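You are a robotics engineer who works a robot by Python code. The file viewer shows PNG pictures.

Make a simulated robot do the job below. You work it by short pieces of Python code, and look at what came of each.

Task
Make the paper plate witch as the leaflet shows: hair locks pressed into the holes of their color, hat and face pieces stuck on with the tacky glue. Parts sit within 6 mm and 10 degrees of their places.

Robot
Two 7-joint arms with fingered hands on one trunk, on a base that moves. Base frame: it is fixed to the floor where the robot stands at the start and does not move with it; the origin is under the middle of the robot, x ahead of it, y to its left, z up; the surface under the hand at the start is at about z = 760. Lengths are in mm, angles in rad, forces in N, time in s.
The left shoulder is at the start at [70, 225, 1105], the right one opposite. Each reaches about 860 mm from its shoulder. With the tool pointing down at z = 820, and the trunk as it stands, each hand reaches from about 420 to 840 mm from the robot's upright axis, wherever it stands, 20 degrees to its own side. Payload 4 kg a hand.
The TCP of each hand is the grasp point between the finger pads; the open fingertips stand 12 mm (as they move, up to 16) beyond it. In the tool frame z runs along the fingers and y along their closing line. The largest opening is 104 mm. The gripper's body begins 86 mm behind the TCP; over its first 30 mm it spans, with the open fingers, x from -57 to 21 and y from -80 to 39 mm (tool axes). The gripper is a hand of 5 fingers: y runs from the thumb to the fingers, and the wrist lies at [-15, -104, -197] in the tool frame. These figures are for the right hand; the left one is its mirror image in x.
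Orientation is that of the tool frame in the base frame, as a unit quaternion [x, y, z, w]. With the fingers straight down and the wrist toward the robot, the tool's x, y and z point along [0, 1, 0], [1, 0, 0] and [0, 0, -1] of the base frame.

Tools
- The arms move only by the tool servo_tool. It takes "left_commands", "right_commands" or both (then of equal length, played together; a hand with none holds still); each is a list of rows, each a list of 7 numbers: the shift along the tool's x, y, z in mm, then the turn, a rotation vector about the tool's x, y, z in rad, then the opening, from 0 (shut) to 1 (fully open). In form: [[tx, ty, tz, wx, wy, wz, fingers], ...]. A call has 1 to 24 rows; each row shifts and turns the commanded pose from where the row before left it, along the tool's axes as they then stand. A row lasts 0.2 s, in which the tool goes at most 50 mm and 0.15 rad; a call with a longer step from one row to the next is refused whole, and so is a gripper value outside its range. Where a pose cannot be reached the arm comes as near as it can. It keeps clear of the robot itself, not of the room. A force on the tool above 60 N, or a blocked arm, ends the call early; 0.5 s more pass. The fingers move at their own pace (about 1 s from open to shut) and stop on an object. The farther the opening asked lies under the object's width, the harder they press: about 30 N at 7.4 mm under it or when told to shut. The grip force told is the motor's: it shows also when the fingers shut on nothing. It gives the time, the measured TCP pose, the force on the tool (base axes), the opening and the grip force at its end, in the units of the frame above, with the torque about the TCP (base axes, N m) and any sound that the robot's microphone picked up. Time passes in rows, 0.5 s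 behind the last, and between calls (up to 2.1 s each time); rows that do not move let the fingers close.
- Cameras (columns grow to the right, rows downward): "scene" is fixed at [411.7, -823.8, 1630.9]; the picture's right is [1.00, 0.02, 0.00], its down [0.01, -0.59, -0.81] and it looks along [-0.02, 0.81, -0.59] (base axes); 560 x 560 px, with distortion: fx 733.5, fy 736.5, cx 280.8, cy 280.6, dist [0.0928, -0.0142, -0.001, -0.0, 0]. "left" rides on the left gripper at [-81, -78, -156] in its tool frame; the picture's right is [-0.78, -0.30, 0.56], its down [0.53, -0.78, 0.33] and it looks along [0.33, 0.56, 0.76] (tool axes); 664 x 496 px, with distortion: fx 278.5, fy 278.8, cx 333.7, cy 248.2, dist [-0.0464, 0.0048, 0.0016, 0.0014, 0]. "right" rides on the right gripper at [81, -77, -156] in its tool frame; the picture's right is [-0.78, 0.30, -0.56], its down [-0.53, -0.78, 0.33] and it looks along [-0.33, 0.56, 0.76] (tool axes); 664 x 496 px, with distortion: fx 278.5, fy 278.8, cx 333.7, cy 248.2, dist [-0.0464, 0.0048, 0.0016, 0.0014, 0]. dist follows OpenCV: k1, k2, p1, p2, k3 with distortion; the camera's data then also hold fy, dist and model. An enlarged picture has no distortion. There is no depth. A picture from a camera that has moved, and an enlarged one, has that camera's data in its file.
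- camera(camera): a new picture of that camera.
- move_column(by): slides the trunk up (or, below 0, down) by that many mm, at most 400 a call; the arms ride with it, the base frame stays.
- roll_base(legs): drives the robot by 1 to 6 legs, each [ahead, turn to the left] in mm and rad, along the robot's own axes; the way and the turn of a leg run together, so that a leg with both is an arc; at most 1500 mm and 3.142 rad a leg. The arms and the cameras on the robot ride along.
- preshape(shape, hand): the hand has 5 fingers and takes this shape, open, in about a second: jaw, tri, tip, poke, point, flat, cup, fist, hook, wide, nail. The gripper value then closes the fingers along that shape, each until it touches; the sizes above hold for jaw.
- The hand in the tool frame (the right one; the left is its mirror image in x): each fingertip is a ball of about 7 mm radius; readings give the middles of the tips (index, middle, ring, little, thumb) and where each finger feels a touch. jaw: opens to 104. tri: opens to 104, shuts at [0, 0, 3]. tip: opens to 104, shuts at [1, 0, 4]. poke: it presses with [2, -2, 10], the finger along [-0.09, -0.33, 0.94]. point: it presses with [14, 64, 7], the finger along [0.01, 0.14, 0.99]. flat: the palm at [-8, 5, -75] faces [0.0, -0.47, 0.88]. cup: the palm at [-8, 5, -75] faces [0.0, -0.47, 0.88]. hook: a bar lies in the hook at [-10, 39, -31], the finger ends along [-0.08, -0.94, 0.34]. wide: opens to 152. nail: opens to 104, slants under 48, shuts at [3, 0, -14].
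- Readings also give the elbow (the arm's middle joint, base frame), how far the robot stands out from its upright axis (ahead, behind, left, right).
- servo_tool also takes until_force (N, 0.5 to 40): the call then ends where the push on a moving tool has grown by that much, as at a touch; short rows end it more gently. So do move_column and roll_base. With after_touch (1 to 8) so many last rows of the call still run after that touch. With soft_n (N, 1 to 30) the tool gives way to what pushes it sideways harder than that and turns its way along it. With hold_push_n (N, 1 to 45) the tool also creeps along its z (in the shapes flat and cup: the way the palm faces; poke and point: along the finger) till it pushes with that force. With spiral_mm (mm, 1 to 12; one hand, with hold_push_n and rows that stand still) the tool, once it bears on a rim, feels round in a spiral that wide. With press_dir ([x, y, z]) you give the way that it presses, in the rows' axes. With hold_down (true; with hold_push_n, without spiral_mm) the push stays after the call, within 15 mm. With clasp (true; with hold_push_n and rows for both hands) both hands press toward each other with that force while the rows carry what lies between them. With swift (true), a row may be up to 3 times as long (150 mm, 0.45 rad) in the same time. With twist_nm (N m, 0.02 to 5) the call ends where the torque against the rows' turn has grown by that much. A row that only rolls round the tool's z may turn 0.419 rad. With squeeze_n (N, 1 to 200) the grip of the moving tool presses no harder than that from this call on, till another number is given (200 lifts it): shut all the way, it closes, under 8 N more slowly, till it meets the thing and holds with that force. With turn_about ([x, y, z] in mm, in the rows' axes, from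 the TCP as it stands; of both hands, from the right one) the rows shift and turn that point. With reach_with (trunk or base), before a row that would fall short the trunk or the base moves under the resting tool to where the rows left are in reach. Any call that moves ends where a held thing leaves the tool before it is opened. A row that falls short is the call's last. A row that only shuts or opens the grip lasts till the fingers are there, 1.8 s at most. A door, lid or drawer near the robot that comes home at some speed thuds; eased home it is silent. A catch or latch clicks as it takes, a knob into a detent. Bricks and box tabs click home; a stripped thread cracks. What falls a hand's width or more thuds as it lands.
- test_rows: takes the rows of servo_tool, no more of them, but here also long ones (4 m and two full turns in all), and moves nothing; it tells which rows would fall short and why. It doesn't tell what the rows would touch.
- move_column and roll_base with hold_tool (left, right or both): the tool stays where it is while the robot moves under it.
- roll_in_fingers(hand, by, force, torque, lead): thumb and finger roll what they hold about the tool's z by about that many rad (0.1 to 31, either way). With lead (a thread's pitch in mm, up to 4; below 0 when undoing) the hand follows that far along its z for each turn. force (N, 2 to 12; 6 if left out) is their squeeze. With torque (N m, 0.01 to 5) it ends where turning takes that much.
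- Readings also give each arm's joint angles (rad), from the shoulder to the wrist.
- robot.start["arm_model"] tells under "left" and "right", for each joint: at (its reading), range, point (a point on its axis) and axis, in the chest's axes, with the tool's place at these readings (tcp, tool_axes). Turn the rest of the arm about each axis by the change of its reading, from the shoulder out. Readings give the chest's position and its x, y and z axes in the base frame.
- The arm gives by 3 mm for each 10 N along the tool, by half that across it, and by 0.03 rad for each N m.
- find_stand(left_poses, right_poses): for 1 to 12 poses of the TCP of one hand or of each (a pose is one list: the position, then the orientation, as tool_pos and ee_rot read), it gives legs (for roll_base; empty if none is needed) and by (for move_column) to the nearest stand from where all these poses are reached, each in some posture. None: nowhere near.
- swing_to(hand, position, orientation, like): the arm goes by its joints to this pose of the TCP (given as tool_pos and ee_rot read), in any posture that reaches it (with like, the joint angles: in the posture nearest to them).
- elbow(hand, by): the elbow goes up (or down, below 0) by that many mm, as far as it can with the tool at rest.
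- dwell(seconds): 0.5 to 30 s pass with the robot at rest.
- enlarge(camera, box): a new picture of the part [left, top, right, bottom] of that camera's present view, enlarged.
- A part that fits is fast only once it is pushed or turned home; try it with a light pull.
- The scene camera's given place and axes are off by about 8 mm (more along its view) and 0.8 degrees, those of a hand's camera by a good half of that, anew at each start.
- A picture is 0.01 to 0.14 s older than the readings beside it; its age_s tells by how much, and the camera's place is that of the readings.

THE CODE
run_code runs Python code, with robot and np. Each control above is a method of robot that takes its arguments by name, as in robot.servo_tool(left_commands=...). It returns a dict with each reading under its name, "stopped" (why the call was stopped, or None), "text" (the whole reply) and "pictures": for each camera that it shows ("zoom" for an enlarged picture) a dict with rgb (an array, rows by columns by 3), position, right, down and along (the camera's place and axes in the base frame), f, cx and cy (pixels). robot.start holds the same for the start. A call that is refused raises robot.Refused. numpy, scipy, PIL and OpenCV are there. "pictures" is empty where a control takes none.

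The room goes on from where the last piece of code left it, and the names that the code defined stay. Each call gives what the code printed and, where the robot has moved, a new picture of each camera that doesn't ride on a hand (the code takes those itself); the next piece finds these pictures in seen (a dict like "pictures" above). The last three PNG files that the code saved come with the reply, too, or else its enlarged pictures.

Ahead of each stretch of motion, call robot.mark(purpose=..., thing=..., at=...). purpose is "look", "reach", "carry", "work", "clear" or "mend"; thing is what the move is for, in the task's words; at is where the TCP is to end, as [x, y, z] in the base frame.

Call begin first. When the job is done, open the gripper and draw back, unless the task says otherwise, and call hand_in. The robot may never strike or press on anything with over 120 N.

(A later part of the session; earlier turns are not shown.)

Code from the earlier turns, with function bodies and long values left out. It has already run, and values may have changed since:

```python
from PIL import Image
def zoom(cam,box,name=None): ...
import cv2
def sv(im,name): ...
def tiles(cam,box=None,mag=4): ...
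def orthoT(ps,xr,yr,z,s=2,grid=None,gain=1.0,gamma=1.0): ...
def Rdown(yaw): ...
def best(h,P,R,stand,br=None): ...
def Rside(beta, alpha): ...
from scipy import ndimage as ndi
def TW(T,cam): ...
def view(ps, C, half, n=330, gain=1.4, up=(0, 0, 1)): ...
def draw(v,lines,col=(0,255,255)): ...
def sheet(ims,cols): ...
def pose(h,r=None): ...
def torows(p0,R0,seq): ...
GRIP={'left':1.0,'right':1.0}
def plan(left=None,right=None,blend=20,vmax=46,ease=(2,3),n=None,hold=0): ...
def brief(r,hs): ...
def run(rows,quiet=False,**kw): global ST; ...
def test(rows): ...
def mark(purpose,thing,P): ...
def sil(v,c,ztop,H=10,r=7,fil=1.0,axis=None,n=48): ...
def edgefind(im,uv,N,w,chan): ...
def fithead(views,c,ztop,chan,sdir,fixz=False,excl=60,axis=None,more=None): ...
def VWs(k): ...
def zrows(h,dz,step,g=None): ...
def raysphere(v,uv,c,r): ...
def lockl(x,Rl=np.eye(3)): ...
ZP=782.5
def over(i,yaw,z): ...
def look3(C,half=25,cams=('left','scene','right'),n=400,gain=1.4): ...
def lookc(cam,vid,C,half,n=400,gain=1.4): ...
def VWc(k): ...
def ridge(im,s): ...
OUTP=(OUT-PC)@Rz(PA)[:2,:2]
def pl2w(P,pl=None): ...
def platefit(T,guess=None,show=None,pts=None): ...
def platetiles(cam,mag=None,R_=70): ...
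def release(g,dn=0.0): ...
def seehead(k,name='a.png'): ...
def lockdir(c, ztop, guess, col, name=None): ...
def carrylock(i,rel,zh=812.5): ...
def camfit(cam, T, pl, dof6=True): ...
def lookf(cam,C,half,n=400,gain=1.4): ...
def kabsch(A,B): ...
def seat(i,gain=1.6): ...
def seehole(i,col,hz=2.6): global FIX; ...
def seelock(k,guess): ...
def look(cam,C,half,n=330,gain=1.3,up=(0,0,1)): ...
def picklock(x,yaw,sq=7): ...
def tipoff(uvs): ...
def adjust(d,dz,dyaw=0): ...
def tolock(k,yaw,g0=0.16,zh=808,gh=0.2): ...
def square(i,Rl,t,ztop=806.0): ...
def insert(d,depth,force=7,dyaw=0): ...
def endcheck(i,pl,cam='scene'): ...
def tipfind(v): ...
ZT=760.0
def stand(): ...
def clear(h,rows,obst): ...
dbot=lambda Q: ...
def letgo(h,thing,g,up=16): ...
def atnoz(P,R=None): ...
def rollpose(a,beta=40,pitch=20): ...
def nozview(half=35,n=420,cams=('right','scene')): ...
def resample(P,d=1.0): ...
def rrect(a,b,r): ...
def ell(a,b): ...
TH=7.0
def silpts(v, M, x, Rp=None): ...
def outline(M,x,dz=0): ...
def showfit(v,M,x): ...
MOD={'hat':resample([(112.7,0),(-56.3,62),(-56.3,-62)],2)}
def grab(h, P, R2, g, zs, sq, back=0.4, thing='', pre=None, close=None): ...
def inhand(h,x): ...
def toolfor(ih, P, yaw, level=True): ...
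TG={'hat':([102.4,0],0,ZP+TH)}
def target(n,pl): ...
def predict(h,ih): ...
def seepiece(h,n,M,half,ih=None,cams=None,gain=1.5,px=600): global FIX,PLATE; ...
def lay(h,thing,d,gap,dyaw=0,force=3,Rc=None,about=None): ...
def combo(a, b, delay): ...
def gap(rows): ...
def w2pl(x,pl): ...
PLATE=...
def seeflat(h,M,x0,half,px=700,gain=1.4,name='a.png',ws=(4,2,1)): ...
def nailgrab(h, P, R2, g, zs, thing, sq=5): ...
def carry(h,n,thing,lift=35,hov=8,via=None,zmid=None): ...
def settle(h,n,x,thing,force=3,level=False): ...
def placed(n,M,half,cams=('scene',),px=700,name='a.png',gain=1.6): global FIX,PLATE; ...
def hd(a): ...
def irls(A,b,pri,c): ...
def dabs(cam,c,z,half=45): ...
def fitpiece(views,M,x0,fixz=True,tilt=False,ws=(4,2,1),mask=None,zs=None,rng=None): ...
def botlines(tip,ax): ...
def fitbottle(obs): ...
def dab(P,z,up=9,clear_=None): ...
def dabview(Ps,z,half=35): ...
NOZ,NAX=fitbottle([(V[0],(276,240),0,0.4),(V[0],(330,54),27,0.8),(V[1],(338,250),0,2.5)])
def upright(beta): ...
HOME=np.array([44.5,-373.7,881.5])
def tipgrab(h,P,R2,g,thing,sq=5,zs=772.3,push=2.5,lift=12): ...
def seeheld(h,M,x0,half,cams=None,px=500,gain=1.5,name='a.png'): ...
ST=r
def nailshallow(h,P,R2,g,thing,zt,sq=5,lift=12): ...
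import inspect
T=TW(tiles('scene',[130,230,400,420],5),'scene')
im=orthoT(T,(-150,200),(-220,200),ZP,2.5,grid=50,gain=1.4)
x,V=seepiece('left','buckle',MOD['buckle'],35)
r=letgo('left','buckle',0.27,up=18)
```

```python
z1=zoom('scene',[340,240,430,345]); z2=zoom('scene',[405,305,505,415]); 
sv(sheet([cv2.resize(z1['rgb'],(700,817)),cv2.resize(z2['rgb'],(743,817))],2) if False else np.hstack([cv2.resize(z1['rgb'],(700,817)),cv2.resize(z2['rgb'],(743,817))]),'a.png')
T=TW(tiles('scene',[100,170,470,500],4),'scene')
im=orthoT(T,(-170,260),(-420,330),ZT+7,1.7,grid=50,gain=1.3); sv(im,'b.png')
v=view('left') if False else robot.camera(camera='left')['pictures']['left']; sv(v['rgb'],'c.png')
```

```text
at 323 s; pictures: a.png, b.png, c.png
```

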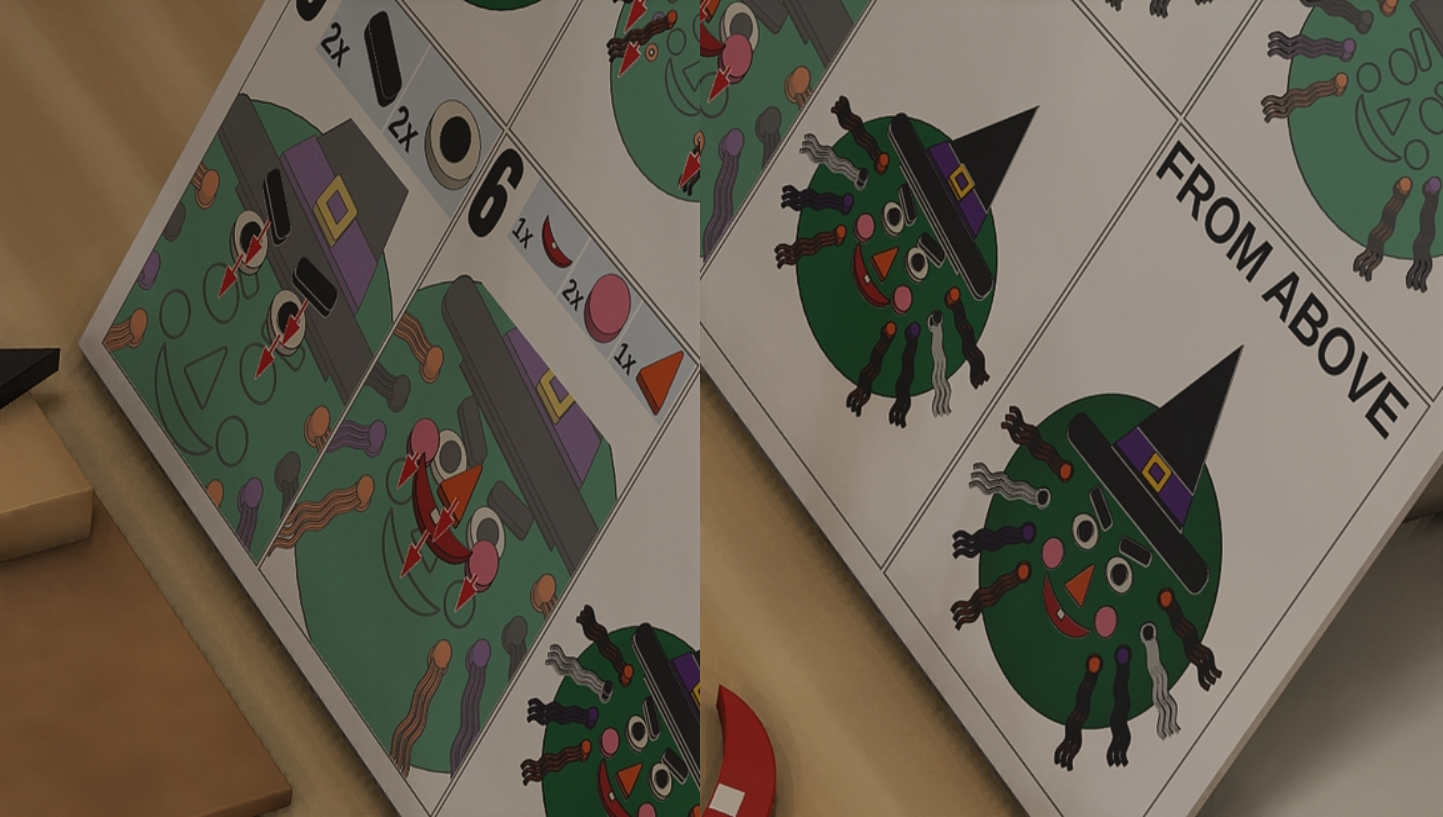

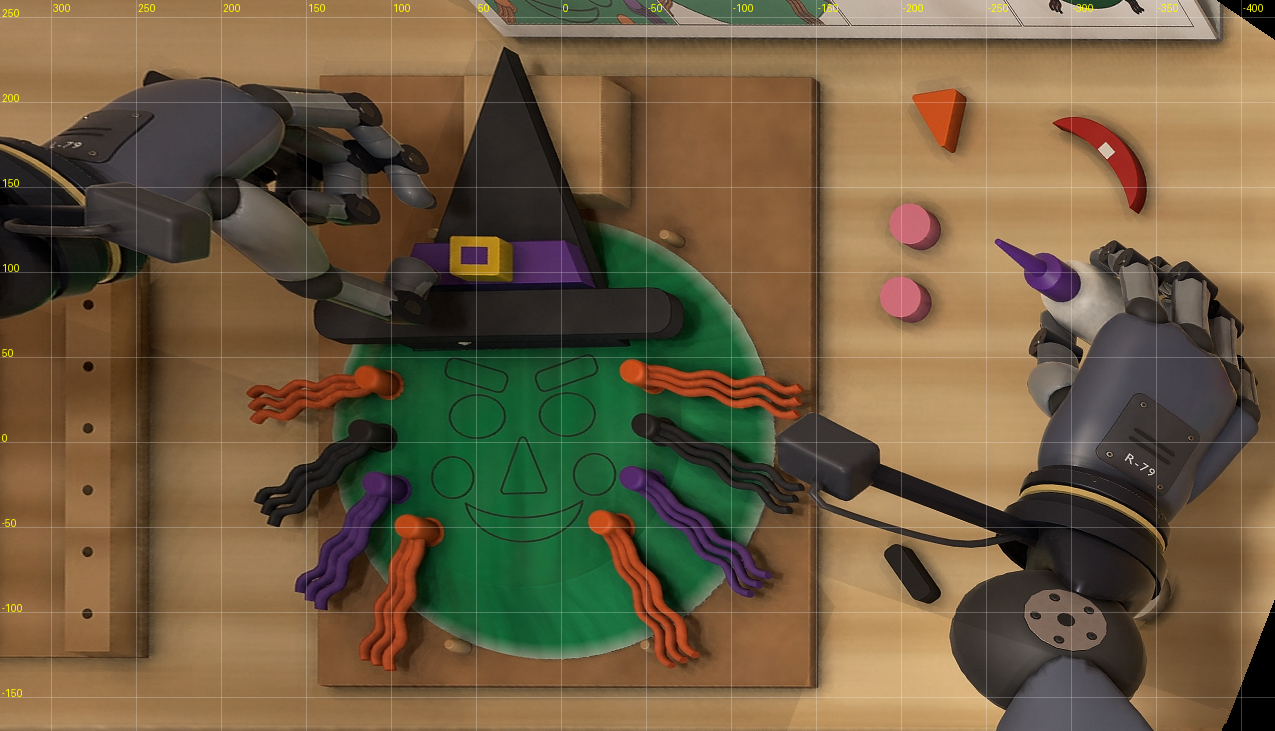

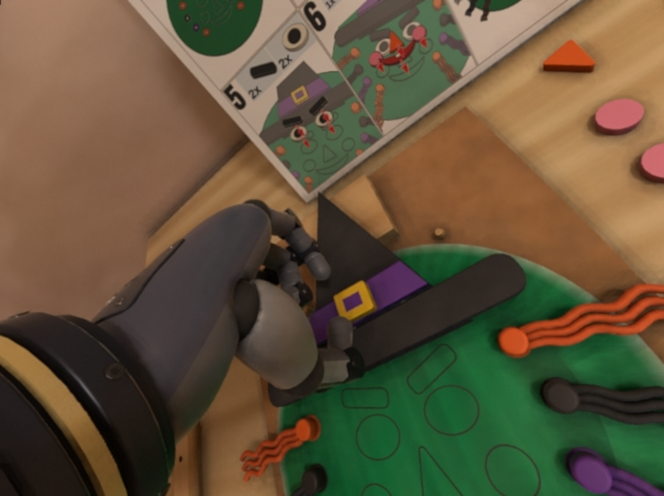

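```python
Pa=np.r_[pl2w([46,27],PLATE),790]; Pb=np.r_[pl2w([76,-5],PLATE),790]
V=[look('left',Pa,16,500,1.6),look('scene',Pa,16,500,1.6),look('left',Pb,25,500,1.6),look('scene',Pb,25,500,1.6)]
sv(sheet([v['rgb'] for v in V],2),'a.png')
print(np.array(ST['left_fingertips']))
p,R=pose('left')
V=[look(c,p+[0,20,25],70,750,1.6) for c in ('scene','right')]
sv(sheet([draw(v,[np.array([p+R@np.array(t)+d,p+R@np.array(t)-d]) for t in ST['left_fingertips'] for d in np.eye(3)*2]) for v in V],2),'b.png')
```

```text
[[ -2.5  21.1 -13.6]
 [  9.1  -4.6 -47.7]
 [ 24.7  -5.9 -55.8]
 [ 36.   -7.4 -62.1]
 [ -2.8 -22.1 -15. ]]
at 323 s; pictures: a.png, b.png
```

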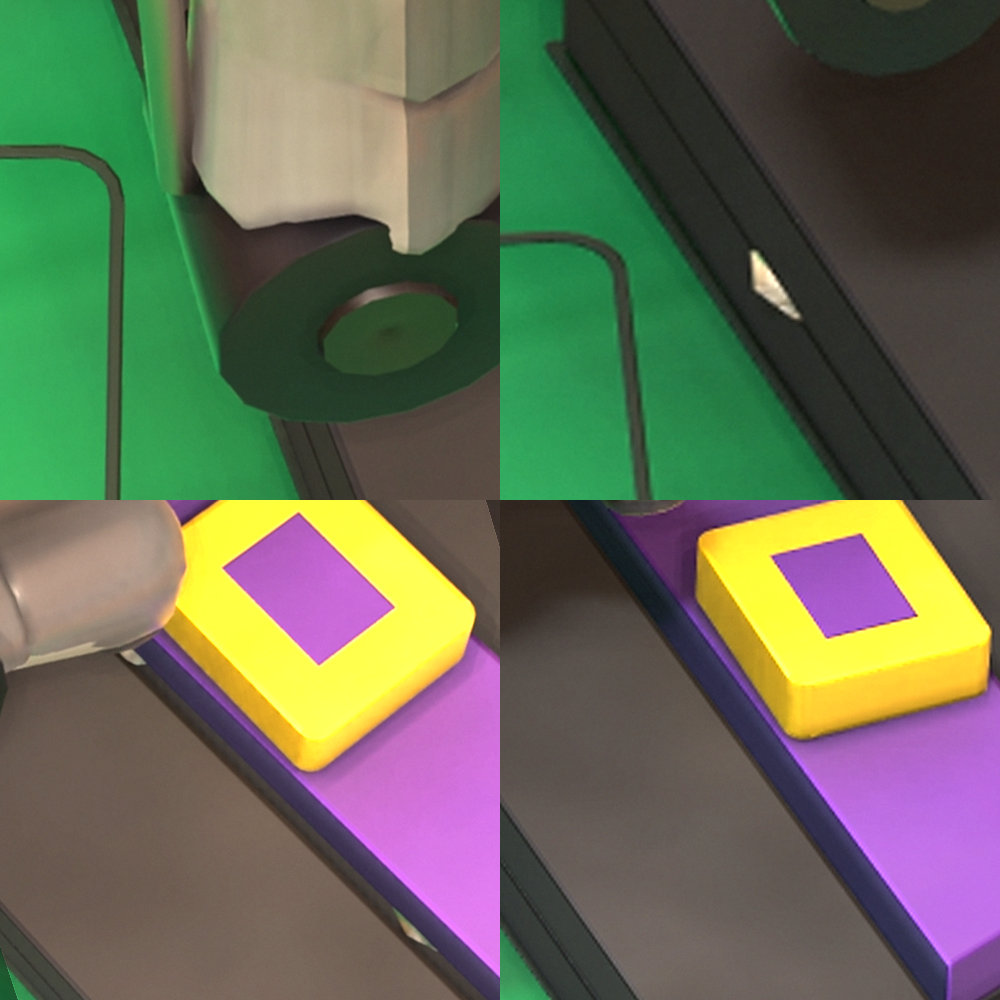

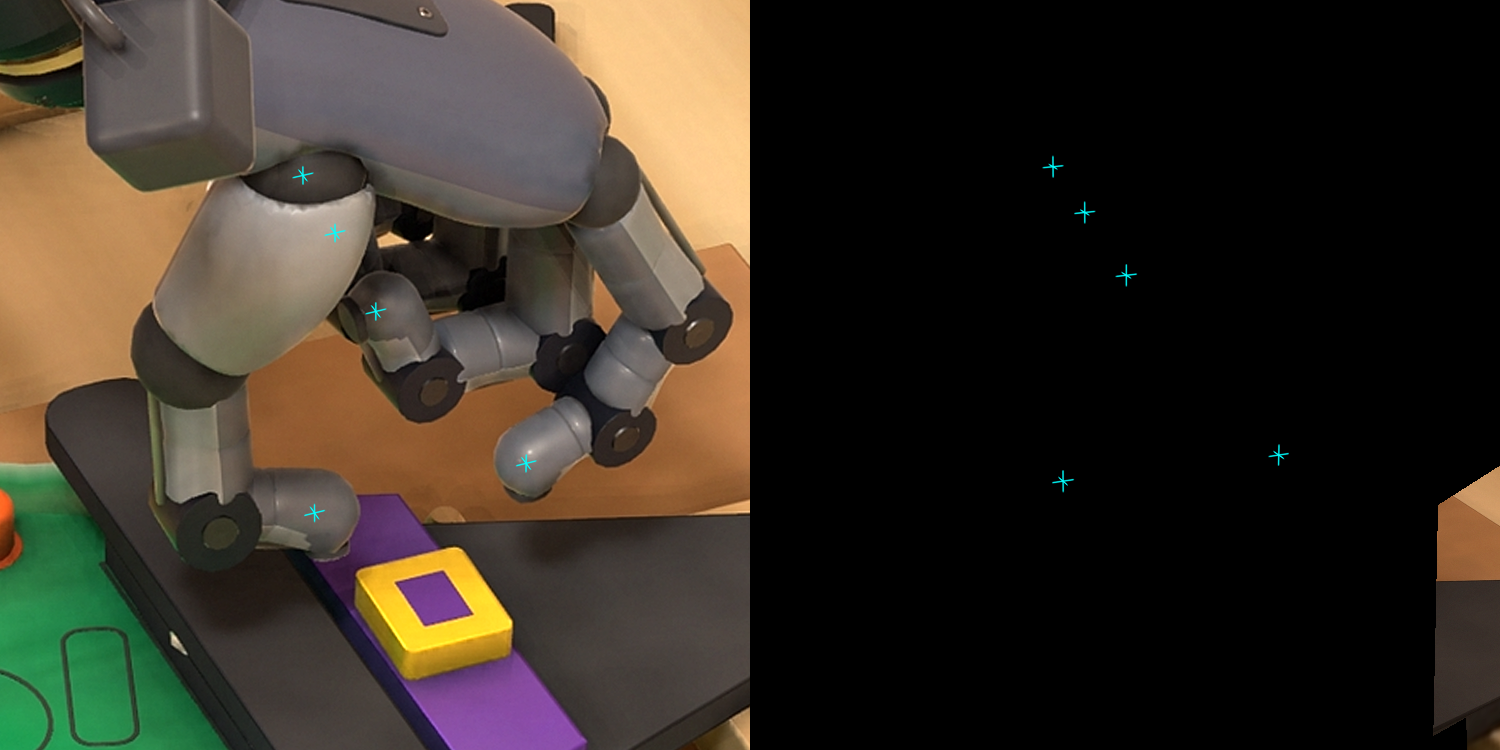

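```python
p,R=pose('right'); print('tip',p+R@NOZ,'axis',R@NAX,'HOME',HOME)
V=[look('scene',p+R@NOZ-R@NAX*55,85,700,1.4)]
sv(draw(V[0],botlines(p+R@NOZ,R@NAX)),'a.png')
# outlines on the plate
im=np.zeros((800,800),np.uint8); ij=((100-OUTP[:,:2])*4).round().astype(int); im[ij[:,0],ij[:,1]]=1
im=cv2.dilate(im,np.ones((3,3),np.uint8)); lab,n=ndi.label(im,np.ones((3,3)))
COMP={}
for i in range(1,n+1):
    Q=OUTP[lab[ij[:,0],ij[:,1]]==i][:,:2]
    if len(Q)>50: COMP[i]=Q; print(i,len(Q),Q.min(0).round(1),Q.max(0).round(1),Q.mean(0).round(1))
```

```text
tip [  45.07633158 -372.81977447  897.06394228] axis [ 0.00119271 -0.00326283  0.99999397] HOME [  44.5 -373.7  881.5]
1 1232 [ 45.4 -61.9] [74.7 62.1] [49.4  0.4]
2 429 [20.4  7.7] [41.5 44.3] [31.  26.1]
3 442 [ 20.5 -44.1] [41.5 -7.5] [ 31.2 -26.3]
4 420 [-5.8  9.6] [20.  42.4] [ 7.  26.1]
5 437 [ -5.7 -42.2] [19.9 -9.6] [  7.1 -26.1]
6 522 [-38.4 -13.3] [-5.  13.5] [-27.  -0.]
7 355 [-40.3  28.5] [-15.5  53.3] [-27.8  41.1]
8 359 [-40.3 -53.1] [-15.5 -28.5] [-27.9 -40.8]
9 777 [-66.2 -33.7] [-42.7  34.1] [-54.1   0.1]
at 323 s; pictures: a.png
```

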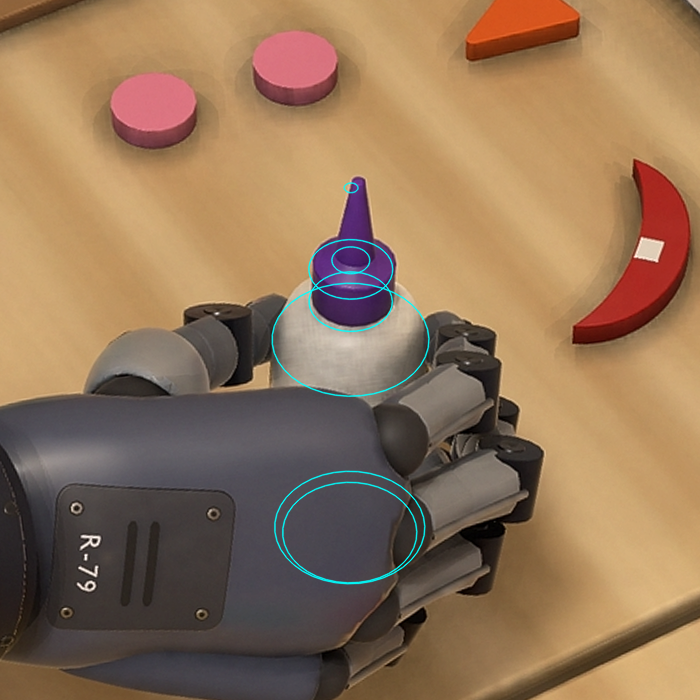

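```python
def contour(Q,shrink=0.0):
    s=10; im=np.zeros((2000,2000),np.uint8); ij=((Q+100)*s).round().astype(int); im[ij[:,0],ij[:,1]]=1
    im=cv2.dilate(im,cv2.getStructuringElement(cv2.MORPH_ELLIPSE,(9,9))); im=ndi.binary_fill_holes(im)
    d=ndi.distance_transform_edt(im); m=(ndi.gaussian_filter(d,2)>4+(0.4+shrink)*s).astype(np.uint8)
    c=max(cv2.findContours(m,cv2.RETR_EXTERNAL,cv2.CHAIN_APPROX_NONE)[0],key=len)[:,0,::-1]/s-100
    cen=np.array(ndi.center_of_mass(m))/s-100; return resample(ndi.gaussian_filter1d(c,4,axis=0,mode='wrap')-cen,1.0),cen
MOD['brow']=resample(rrect(36,12,4)); MOD['eye']=resample(ell(32,25)); MOD['cheek']=resample(ell(24,24))
MOD['nose'],cn=contour(COMP[6]); MOD['mouth'],cm=contour(COMP[9]); print(cn,cm,MOD['nose'].min(0),MOD['nose'].max(0),MOD['mouth'].min(0),MOD['mouth'].max(0))
for i in (2,3):
    Q=COMP[i]; (c,wh,a)=cv2.minAreaRect(Q.astype(np.float32)); print(c,wh,a)
TG.update(browL=([31,26],72,ZP+TH),browR=([31,-26],-72,ZP+TH),eyeL=([7.1,26],90,ZP+TH),eyeR=([7.1,-26],-90,ZP+TH),cheekL=([-27.9,40.9],0,ZP+TH),cheekR=([-27.9,-40.9],0,ZP+TH),nose=([cn[0],0],0,ZP+TH),mouth=([cm[0],0],0,ZP+TH))
pl,Rl=pose('left'); pr,Rr=pose('right')
tL=np.array([206,229,800.])
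rows=plan(left=[(pl+[5,25,18],Rl,0.3),(tL+[-10,-20,25],Rdown(75),0.38),(tL,Rdown(79),0.38)],right=[(pr-[0.5,0.8,11.5],Rr,0)],blend=20,hold=1)
print(len(rows['left'])); test(rows)
for P_,y in [((206,229,757),79),((136,202,757),8),((33,30,780),85),((9,30,780),86)]:
    print(P_,best('left',np.array(P_,float),Rdown(y),stand) if 'stand' in globals() and not callable(stand) else '')
for P_,y in [((-73,-204,757),21),((-88,-339,757),-28),((33,-22,780),-83),((9,-22,780),-84)]:
    print(P_,best('right',np.array(P_,float),Rdown(y),stand) if 'stand' in globals() and not callable(stand) else '')
print(type(stand))
```

```text
[-26.03471389   0.12270671] [-55.88767236   0.13201693] [-11.803429 -12.551872] [20.04719825 12.62341323] [ -9.547626   -32.79437566] [11.67878867 32.79993225]
(31.0010929107666, 25.987646102905273) (36.20085144042969, 12.202221870422363) 71.890625
(31.021099090576172, -25.884742736816406) (12.224370002746582, 36.33164596557617) 18.295997619628906
14
test: every row is in reach
left fingertips at the last pose, as now bent (base frame): [[438.0, 574.0, 813.0], [433.0, 548.0, 847.0], [418.0, 542.0, 855.0], [407.0, 538.0, 861.0], [449.0, 533.0, 815.0]]
right fingertips at the last pose, as now bent (base frame): [[549.0, -66.0, 833.0], [547.0, -74.0, 818.0], [542.0, -82.0, 805.0], [529.0, -97.0, 796.0], [509.0, -50.0, 827.0]]
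(206, 229, 757) 
(136, 202, 757) 
(33, 30, 780) 
(9, 30, 780) 
(-73, -204, 757) 
(-88, -339, 757) 
(33, -22, 780) 
(9, -22, 780) 
<class 'function'>
at 323 s; pictures: scene
```

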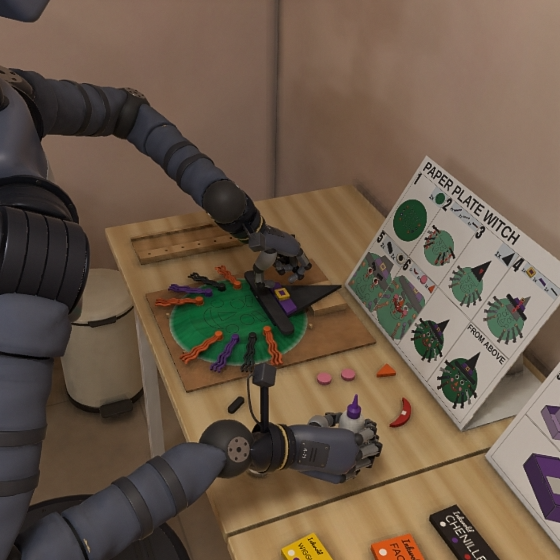

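```python
st=stand(); print(st)
for P_,y in [((206,229,757),79),((136,202,757),8),((33,30,780),85),((9,30,780),86),((194,-221,757),-82),((85,-199,757),-30),((128,-204,757),-30)]:
    print('L',P_,y,best('left',np.array(P_,float),Rdown(y),st))
for P_,y in [((-73,-204,757),21),((-88,-339,757),-28),((33,-22,780),-83),((9,-22,780),-84),((9,-22,780),-55),((171,-321,757),133),((171,-321,757),-47),((-54,4,780),0),((194,-221,757),98),((-24,4,780),-90),((-24,4,780),90)]:
    print('R',P_,y,best('right',np.array(P_,float),Rdown(y),st))
print(ST['left_joint angles'],ST['right_joint angles']); print([j['range'] for j in robot.start['arm_model']['left']['joints']] if 'joints' in robot.start['arm_model']['left'] else robot.start['arm_model']['left'].keys())
```

```text
(np.float64(-414.8890690589727), np.float64(-107.11167245160058), np.float64(-0.08347219775109949), np.float64(1188.5))
L (206, 229, 757) 79 (np.float64(0.6), 1, 105, array([ 1.29,  0.53, -1.86,  1.1 , -2.19,  1.4 , -0.95]), array([351., 376., -86.]))
L (136, 202, 757) 8 (np.float64(0.8), 0, 35, array([ 0.19,  0.49, -0.2 ,  1.71,  0.28, -1.19,  0.41]), array([ 146.,  376., -284.]))
L (33, 30, 780) 85 (np.float64(0.37), 1, 115, array([ 1.52,  0.23, -2.2 ,  1.7 , -1.8 ,  1.59, -0.1 ]), array([394., 284., -28.]))
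L (9, 30, 780) 86 (np.float64(0.35), 1, 115, array([ 1.53,  0.23, -2.21,  1.77, -1.78,  1.59, -0.02]), array([394., 284., -26.]))
L (194, -221, 757) -82 (np.float64(0.25), 0, 80, array([ 1.16, -0.15, -1.55,  0.46,  1.91, -0.85, -1.09]), array([ 366.,  154., -129.]))
L (85, -199, 757) -30 (np.float64(0.6), 0, 70, array([ 0.97,  0.2 , -1.56,  1.54,  0.44, -1.06,  1.02]), array([ 339.,  271., -186.]))
L (128, -204, 757) -30 (np.float64(0.55), 0, 75, array([ 1.04,  0.15, -1.59,  1.36,  0.54, -0.95,  0.97]), array([ 354.,  253., -166.]))
R (-73, -204, 757) 21 (np.float64(0.24), 0, -10, array([-0.4 ,  0.  , -0.29,  2.28, -0.03, -1.24, -0.13]), array([ -42., -220., -311.]))
R (-88, -339, 757) -28 (np.float64(0.16), 0, -10, array([-0.52, -0.07, -0.08,  2.35, -0.41, -1.26,  0.51]), array([ -77., -202., -296.]))
R (33, -22, 780) -83 (np.float64(0.08), 0, 85, array([ 1.18, -0.32, -1.81,  1.  ,  1.12, -1.91,  2.85]), array([ 352., -102., -121.]))
R (9, -22, 780) -84 (np.float64(0.08), 1, 90, array([ 1.22, -0.32, -1.88,  1.09, -1.89,  1.89, -0.18]), array([ 357., -103., -110.]))
R (9, -22, 780) -55 (np.float64(0.17), 0, 90, array([ 1.24, -0.23, -1.91,  1.36,  0.99, -1.83,  2.66]), array([ 367., -131., -111.]))
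R (171, -321, 757) 133 None
R (171, -321, 757) -47 (np.float64(0.64), 0, 100, array([ 1.27,  0.53, -1.87,  1.48,  0.7 , -1.37,  2.08]), array([ 349., -376.,  -92.]))
R (-54, 4, 780) 0 (np.float64(0.33), 0, 80, array([ 1.12, -0.05, -1.91,  1.81,  0.47, -1.67,  2.  ]), array([ 363., -189., -149.]))
R (194, -221, 757) 98 (np.float64(0.66), 1, 60, array([ 1.01,  0.27, -1.03,  0.7 , -1.53,  1.3 ,  1.61]), array([ 348., -298., -163.]))
R (-24, 4, 780) -90 (np.float64(0.01), 1, 80, array([ 1.12, -0.39, -1.79,  1.03, -1.96,  1.98, -0.07]), array([ 337.,  -82., -132.]))
R (-24, 4, 780) 90 (np.float64(0.67), 0, 70, array([ 0.98,  0.27, -1.53,  1.67,  1.12, -0.87, -0.22]), array([ 339., -294., -180.]))
[1.087, 0.696, -1.58, 1.97, 0.457, -1.316, 1.47] [-0.475, 0.52, -0.047, 2.14, -0.251, -0.473, 1.998]
dict_keys(['at', 'range', 'point', 'axis', 'slides', 'tcp', 'tool_axes'])
at 323 s; pictures: none, as the robot has not moved
```

```python
for h,P_,y in [('left',(206,229,757),55),('left',(136,202,757),18),('left',(33,-22,780),-83),('left',(9,-22,780),-84),('right',(-73,-204,757),45),('right',(-88,-339,757),142),('right',(-88,-339,757),-38),('right',(33,30,780),85),('right',(9,30,780),86)]:
    print(h,P_,y,best(h,np.array(P_,float),Rdown(y),st,br=[0]))
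pl,Rl=pose('left'); pr,Rr=pose('right')
tL=np.array([206,229,785.])
rows=plan(left=[(pl+[5,25,16],Rl,0.3),(tL+[-10,-20,35],Rdown(52),0.38),(tL,Rdown(55),0.38)],right=[(pr-[0.5,0.8,11.5],Rr,0)],blend=20,hold=1)
test(rows); mark('reach','brow (left hand); glue bottle lowered to regrip (right hand)',tL)
r=run(rows)
x=seeflat('left',MOD['brow'],np.array([206,229,767,67.]),45)
```

```text
left (206, 229, 757) 55 (np.float64(0.76), 0, 100, array([ 1.22,  0.69, -1.75,  1.3 ,  0.72, -1.25,  1.91]), array([320., 418., -95.]))
left (136, 202, 757) 18 (np.float64(0.8), 0, 55, array([ 0.33,  0.71, -0.56,  1.72,  0.28, -1.2 ,  0.91]), array([ 170.,  433., -236.]))
left (33, -22, 780) -83 (np.float64(0.74), 0, 50, array([ 0.49,  0.57, -0.76,  1.77,  1.17, -1.23, -0.73]), array([ 215.,  392., -245.]))
left (9, -22, 780) -84 (np.float64(0.66), 0, 45, array([ 0.38,  0.55, -0.67,  1.85,  1.11, -1.3 , -0.75]), array([ 191.,  386., -262.]))
right (-73, -204, 757) 45 (np.float64(0.28), 0, -5, array([-0.33, -0.01, -0.16,  2.23,  0.32, -1.39, -0.63]), array([ -18., -219., -319.]))
right (-88, -339, 757) 142 (np.float64(0.69), 0, 95, array([ 0.97,  1.01, -1.56,  1.82,  1.8 , -1.27, -1.82]), array([ 229., -494., -108.]))
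right (-88, -339, 757) -38 (np.float64(0.19), 0, -10, array([-0.48, -0.03, -0.16,  2.33, -0.55, -1.37,  0.74]), array([ -66., -212., -301.]))
right (33, 30, 780) 85 (np.float64(0.56), 0, 75, array([ 1.07,  0.16, -1.58,  1.44,  1.24, -0.79, -0.24]), array([ 359., -258., -157.]))
right (9, 30, 780) 86 (np.float64(0.58), 0, 75, array([ 1.07,  0.18, -1.6 ,  1.52,  1.18, -0.79, -0.17]), array([ 357., -265., -159.]))
test: every row is in reach
left fingertips at the last pose, as now bent (base frame): [[447.0, 574.0, 798.0], [431.0, 551.0, 833.0], [415.0, 553.0, 840.0], [404.0, 553.0, 846.0], [439.0, 531.0, 800.0]]
right fingertips at the last pose, as now bent (base frame): [[549.0, -67.0, 833.0], [547.0, -74.0, 818.0], [542.0, -82.0, 805.0], [529.0, -97.0, 796.0], [508.0, -50.0, 827.0]]
t 325.6 left [207.2 227.5 785.6] yaw 55.1 z [ 0.003 -0.002 -1.   ] F [0.1 0.6 0.4] open 38.3 grip 0.1 q [ 1.07  0.71 -1.42  1.35  0.58 -1.39  1.77] elb [-114.  317. 1067.]
t 325.6 right [  48.  -373.9  828.3] yaw -49.9 z [ 0.693  0.569 -0.443] F [ 1.1 -0.6  0.3] open 21.8 grip 25.2 q [-0.48  0.5  -0.05  2.1  -0.27 -0.44  2.  ] elb [-458. -489.  923.]
   > right_touch: [[5.5, 14.1, 1.6], [-10.1, 14.8, 2.9], [-25.8, 14.1, 1.8], -, [-0.1, -21.3, 3.1]]
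   > left joints allow a turn about the tool's z of: [1.222, -1.222]
   > right joints allow a turn about the tool's z of: [2.269, -5.411]
piece [207.4 227.1 767.   66.1] 0.97 in tool [-0.3 -0.2 18.6]
at 326 s; pictures: scene, a.png
```

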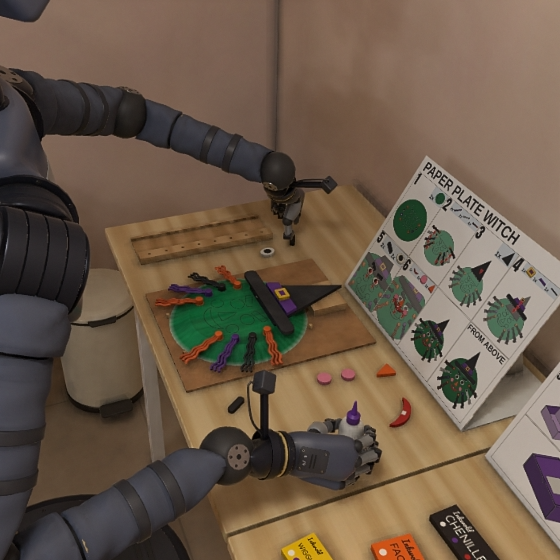

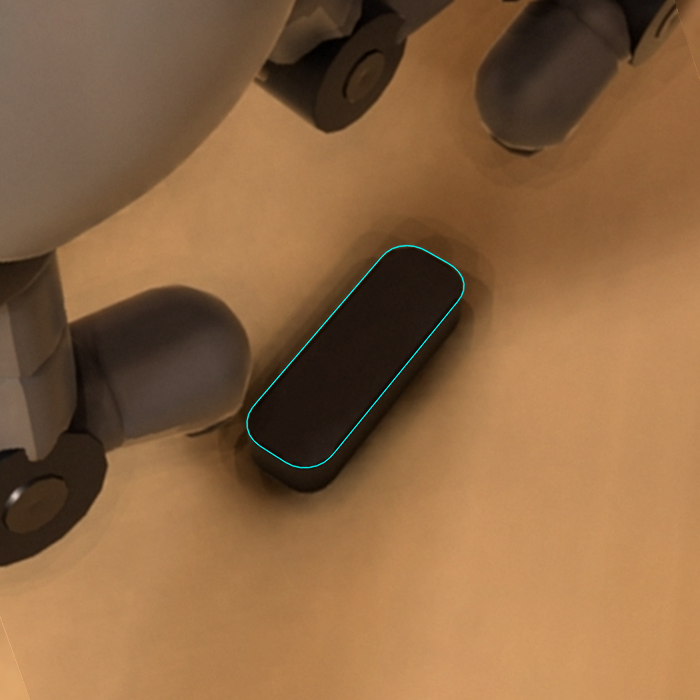

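```python
def pinchoff(h): return np.array([-2.5 if h=='left' else 2.5,-0.6,0])
def downrows(h,x,yw,g,zt):
    p,R=pose(h); R2=Rdown(yw); t=np.r_[x[:2],0]-R2@pinchoff(h); top=p[2]-zt
    hs=[k for k in (22,13,7,3,1,0) if k<top-2]
    seq=[(t+[0,0,zt+k],R2,g) for k in hs]+[(t+[0,0,zt],R2,g)]
    return torows(p,R,seq),t+[0,0,zt]
xbL=x.copy()
rows,t=downrows('left',x,x[3]-12,0.38,757.8); mark('reach','brow',t)
r=run({'left':rows},until_force=3); print('aim',t.round(1))
x=seeflat('left',MOD['brow'],xbL,40,px=600); a=np.array(Image.open('a.png'))
v=look('scene',[136,202,765],28,600,1.4); xe,q=fitpiece([v],MOD['eye'],np.array([136,202,767,13.]),ws=(4,2,1)); print(xe.round(1),q)
sv(np.hstack([a,showfit(v,MOD['eye'],xe)]),'a.png')
```

```text
t 327.6 left [206.  229.1 757.2] yaw 54.3 z [-0.003  0.002 -1.   ] F [ 0.5 -0.4 -0.7] open 38.3 grip 0.0 q [ 1.03  0.69 -1.43  1.3   0.56 -1.33  1.76] elb [-114.  313. 1054.]
   > right_touch: [[4.2, 14.4, 1.9], [-12.3, 14.5, 2.9], [-26.1, 13.8, 1.7], -, [0.1, -20.7, 3.4]]
   > left joints allow a turn about the tool's z of: [1.222, -1.047]
aim [205.7 229.1 757.8]
piece [206.4 227.9 767.   66.1] 0.94 in tool [-0.9 -0.8 -9.8]
[137.5 200.6 767.   15.6   0.   -0. ] 0.94
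at 328 s; pictures: scene, a.png
```

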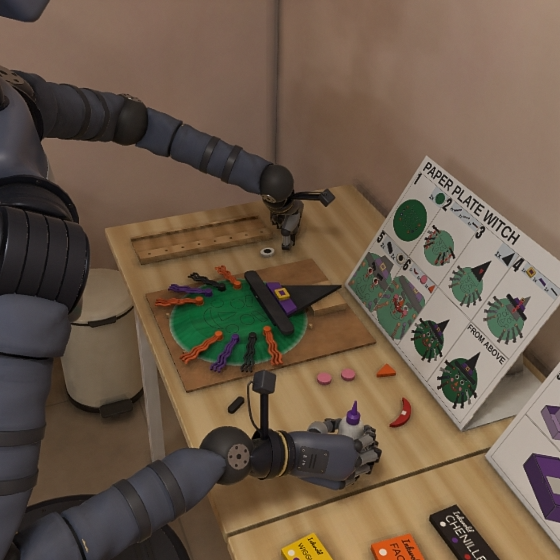

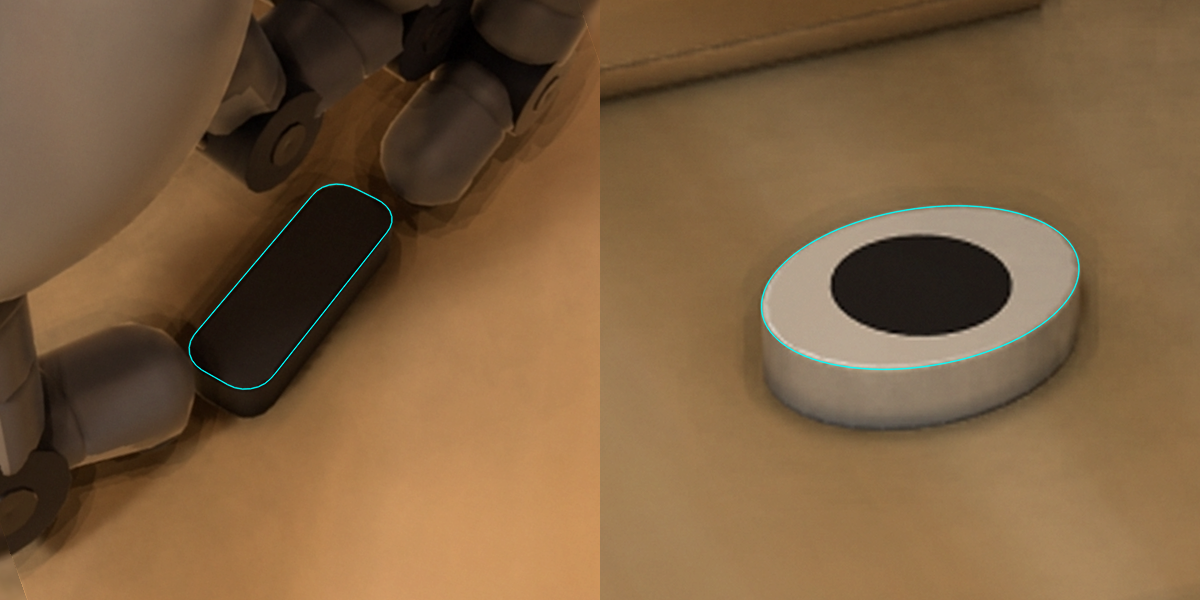

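```python
r=run({'left':[[1.2,0,-0.4,0,0,0,0.38],[0,0,0,0,0,0,0],[0,0,0,0,0,0,0]]},squeeze_n=5); print(np.array(r['left_fingertips'])[[0,4]].tolist())
x=seeflat('left',MOD['brow'],x,40,px=600)
```

```text
t 329.1 left [204.6 229.7 758.4] yaw 54.3 z [-0.003  0.002 -1.   ] F [-0.6  0.3  1.5] open 29.6 grip 4.8 q [ 1.03  0.7  -1.43  1.3   0.56 -1.33  1.76] elb [-118.  315. 1054.]
   > left_mean force: [0.25, -0.12, 0.87]
   > left_touch: [[0.0, 16.7, -7.7], -, -, -, [-5.3, -17.7, -7.5]]
   > right_mean force: [-0.03, 0.15, -1.02]
   > right_touch: [[4.3, 13.8, 1.3], [-10.8, 15.9, 3.0], [-25.1, 14.3, 1.3], -, [-0.3, -21.2, 3.3]]
   > left joints allow a turn about the tool's z of: [1.222, -1.222]
[[-2.1, 22.0, -13.9], [-2.3, -24.5, -14.8]]
piece [208.9 227.4 767.   69.3] 0.62 in tool [-4.8  0.7 -8.6]
at 329 s; pictures: scene, a.png
```

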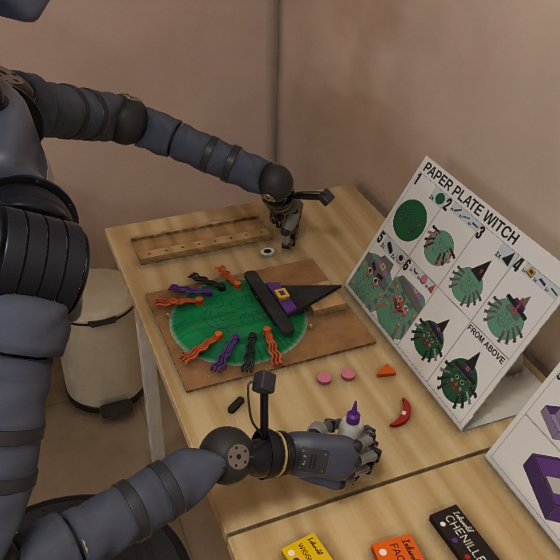

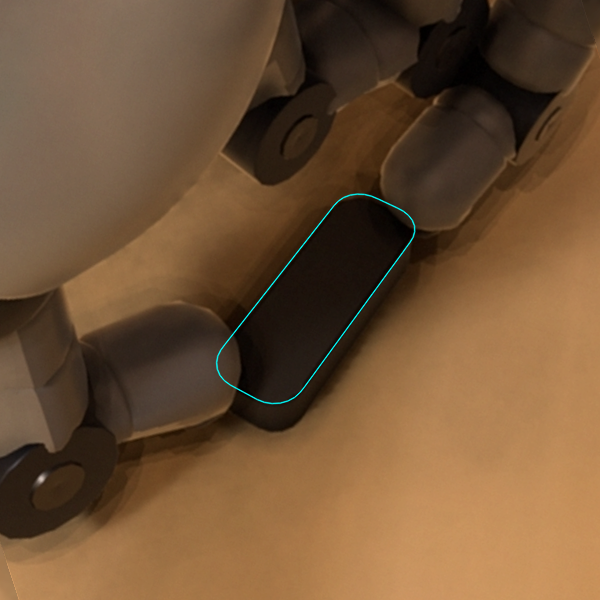

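```python
p,R=pose('left'); mark('carry','brow',p+[0,0,15]); r=run({'left':zrows('left',15,5)+[[0,0,0,0,0,0,0]]}); print(np.array(r['left_fingertips'])[[0,4]].tolist())
x=seeheld('left',MOD['brow'],np.r_[x[:2],782,x[3],0,0],35,gain=2.0)
```

```text
t 330.3 left [204.  229.9 771.5] yaw 54.3 z [-0.003  0.002 -1.   ] F [0.4 0.8 0. ] open 29.4 grip 5.0 q [ 1.04  0.71 -1.42  1.34  0.56 -1.36  1.75] elb [-117.  316. 1061.]
   > left_touch: [[-1.1, 17.3, -8.4], -, -, -, [-6.2, -17.9, -7.8]]
   > right_touch: [[5.2, 14.2, 2.0], [-10.7, 15.0, 2.9], [-26.6, 13.9, 1.4], -, [0.7, -20.7, 3.2]]
   > left joints allow a turn about the tool's z of: [1.222, -1.222]
[[-2.2, 21.9, -13.0], [-1.8, -22.8, -15.1]]
held [207.7 228.6 779.2  69.2   1.    2.3] 0.67 in tool [-3.7  1.1 -7.7]
at 330 s; pictures: scene, a.png
```

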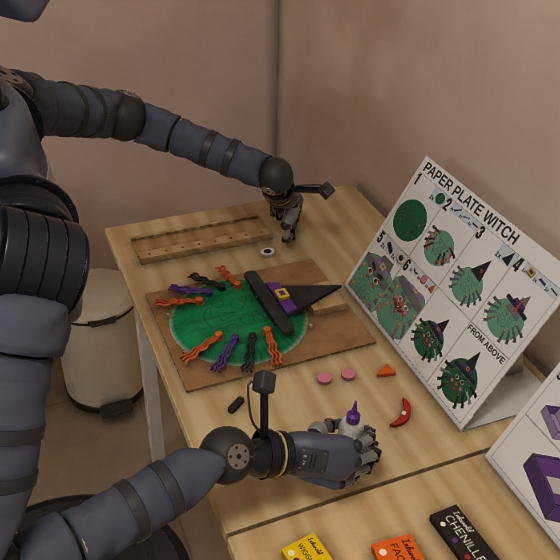

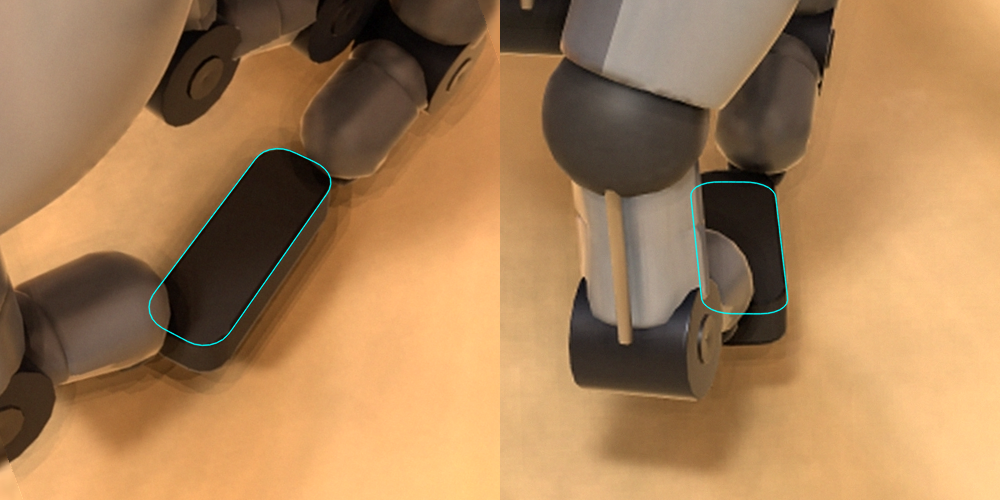

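```python
IHL=inhand('left',x); xh=x.copy()
p,R=pose('right'); mark('mend','tacky glue (stand it down to regrip)',p-[0,0,4])
r=run({'right':zrows('right',-8,1.0)},until_force=2.0)
p,R=pose('right'); print('tip',p+R@NOZ)
V=[look(c,p+R@NOZ-R@NAX*55,80,600,1.4) for c in ('scene','right')]
sv(sheet([draw(v,botlines(p+R@NOZ,R@NAX)) for v in V],2),'a.png')
```

```text
STOPPED stopped in row 7 (right hand): the force on the tool changed by as much as was asked; the commanded pose now lies on the row's line, as far along as the tool got
t 332.3 right [  46.8 -375.1  825.2] yaw -49.9 z [ 0.693  0.569 -0.443] F [-0.4  0.3  0.3] open 21.8 grip 26.3 q [-0.48  0.49 -0.04  2.09 -0.27 -0.42  1.99] elb [-464. -487.  920.]
   > left_touch: [[-1.2, 16.6, -7.4], -, -, -, [-5.7, -17.3, -7.8]]
   > right_touch: [[4.7, 13.9, 2.7], [-10.8, 14.8, 3.1], [-26.1, 14.1, 1.7], -, [-0.3, -20.8, 3.1]]
   > right joints allow a turn about the tool's z of: [2.443, -5.411]
   > stopped in row 7 (right hand): the force on the tool changed by as much as was asked; the commanded pose now lies on the row's line, as far along as the tool got
tip [  44.10638258 -373.81937386  882.36394228]
at 332 s; pictures: scene, a.png
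```

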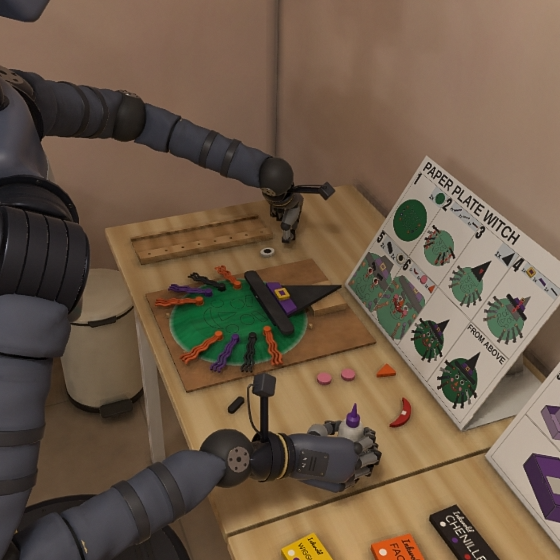

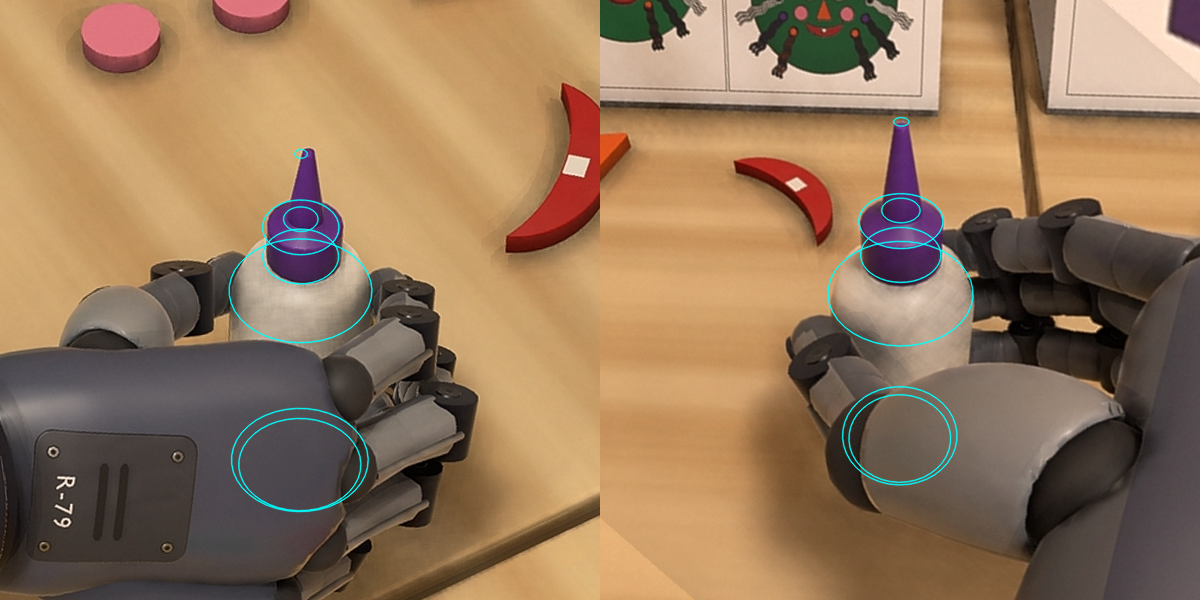

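```python
def botgrasp(c,beta=39,alpha=5,z=822.5):
    R=Rside(beta,alpha); a=np.r_[c[:2],z-5]; return a-R@np.array([-5,-3.3,2.3]),R
pg,Rg=botgrasp(np.array([44.5,-374.])); print(pg)
p,R=pose('right'); mark('mend','tacky glue (regrip)',pg)
GRIP['right']=0.64
rows=plan(right=[(pg,Rg,0.64)],blend=0,ease=(1,1.5),vmax=40,hold=1); rows['right']=[[0,0,0,0,0,0,0.64]]+rows['right']; print(len(rows['right'])); test(rows)
r=run(rows)
tip0=np.array([44.5,-374,881.5]); V=[look(c,tip0-[0,0,45],70,600,1.4) for c in ('scene','right')]
sv(sheet([draw(v,botlines(tip0,np.array([0.001,0,1.]))) for v in V],2),'a.png')
```

```text
[  45.13478698 -377.73226621  822.6814317 ]
6
test: every row is in reach
right fingertips at the last pose, as now bent (base frame): [[548.0, -72.0, 827.0], [548.0, -74.0, 811.0], [545.0, -77.0, 795.0], [534.0, -87.0, 780.0], [509.0, -53.0, 822.0]]
t 334.7 right [  44.6 -377.8  822.4] yaw -51.0 z [ 0.774  0.627 -0.088] F [ 0.3  0.5 -0.4] open 65.1 grip 0.0 q [-0.48  0.22  0.1   1.87 -0.29  0.11  2.05] elb [-476. -408.  896.]
   > left_touch: [[-1.6, 17.5, -8.0], -, -, -, [-5.5, -18.0, -7.9]]
   > right joints allow a turn about the tool's z of: [3.491, -6.283]
at 335 s; pictures: scene, a.png
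```

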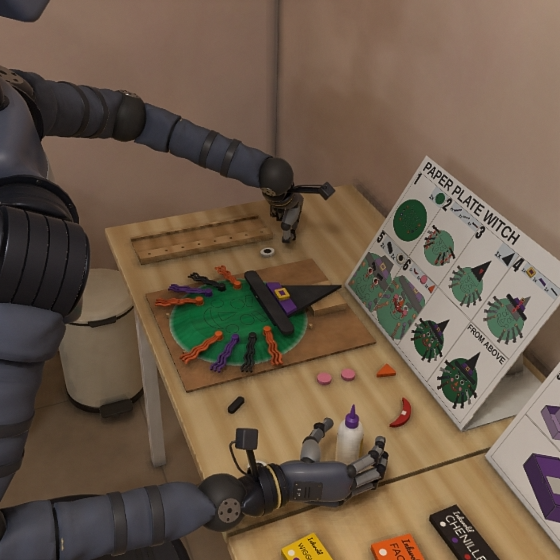

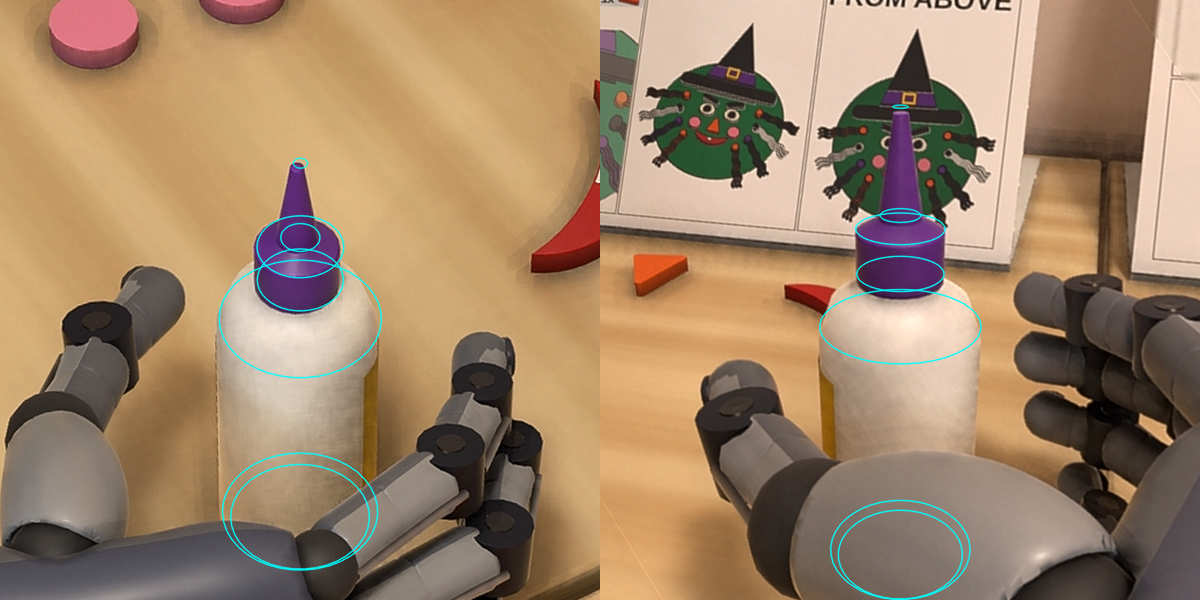

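```python
r=run({'right':[[0,0,0,0,0,0,0]]*2},squeeze_n=28); print(np.array(r['right_fingertips']).tolist())
p,R=pose('right')
V=[look(c,tip0-[0,0,10],30,600,1.4) for c in ('scene','right')]; VB=V
sv(sheet([draw(v,botlines(tip0,np.array([0.001,0,1.]))[:3]) for v in V],2),'a.png')
```

```text
t 336.9 right [  44.8 -378.   822.4] yaw -51.3 z [ 0.777  0.623 -0.091] F [ 0.9 -0.8  0.8] open 25.9 grip 28.4 q [-0.48  0.22  0.1   1.87 -0.29  0.11  2.05] elb [-476. -408.  896.]
   > left_mean force: [-0.11, 0.09, 0.1]
   > left_touch: [[-0.9, 17.2, -8.6], -, -, -, [-6.2, -17.8, -8.4]]
   > right_mean force: [0.0, -0.12, 0.2]
   > right_touch: [[7.1, 16.7, 3.3], [-11.4, 16.2, 3.5], [-26.9, 16.2, 1.5], [-42.5, 12.5, -9.1], [1.0, -20.2, 1.6]]
   > right joints allow a turn about the tool's z of: [3.491, -6.283]
[[7.2, 19.4, 3.8], [-10.9, 21.8, 4.3], [-27.6, 21.4, -0.3], [-42.9, 17.3, -12.0], [1.1, -24.7, 2.8]]
at 337 s; pictures: scene, a.png
```

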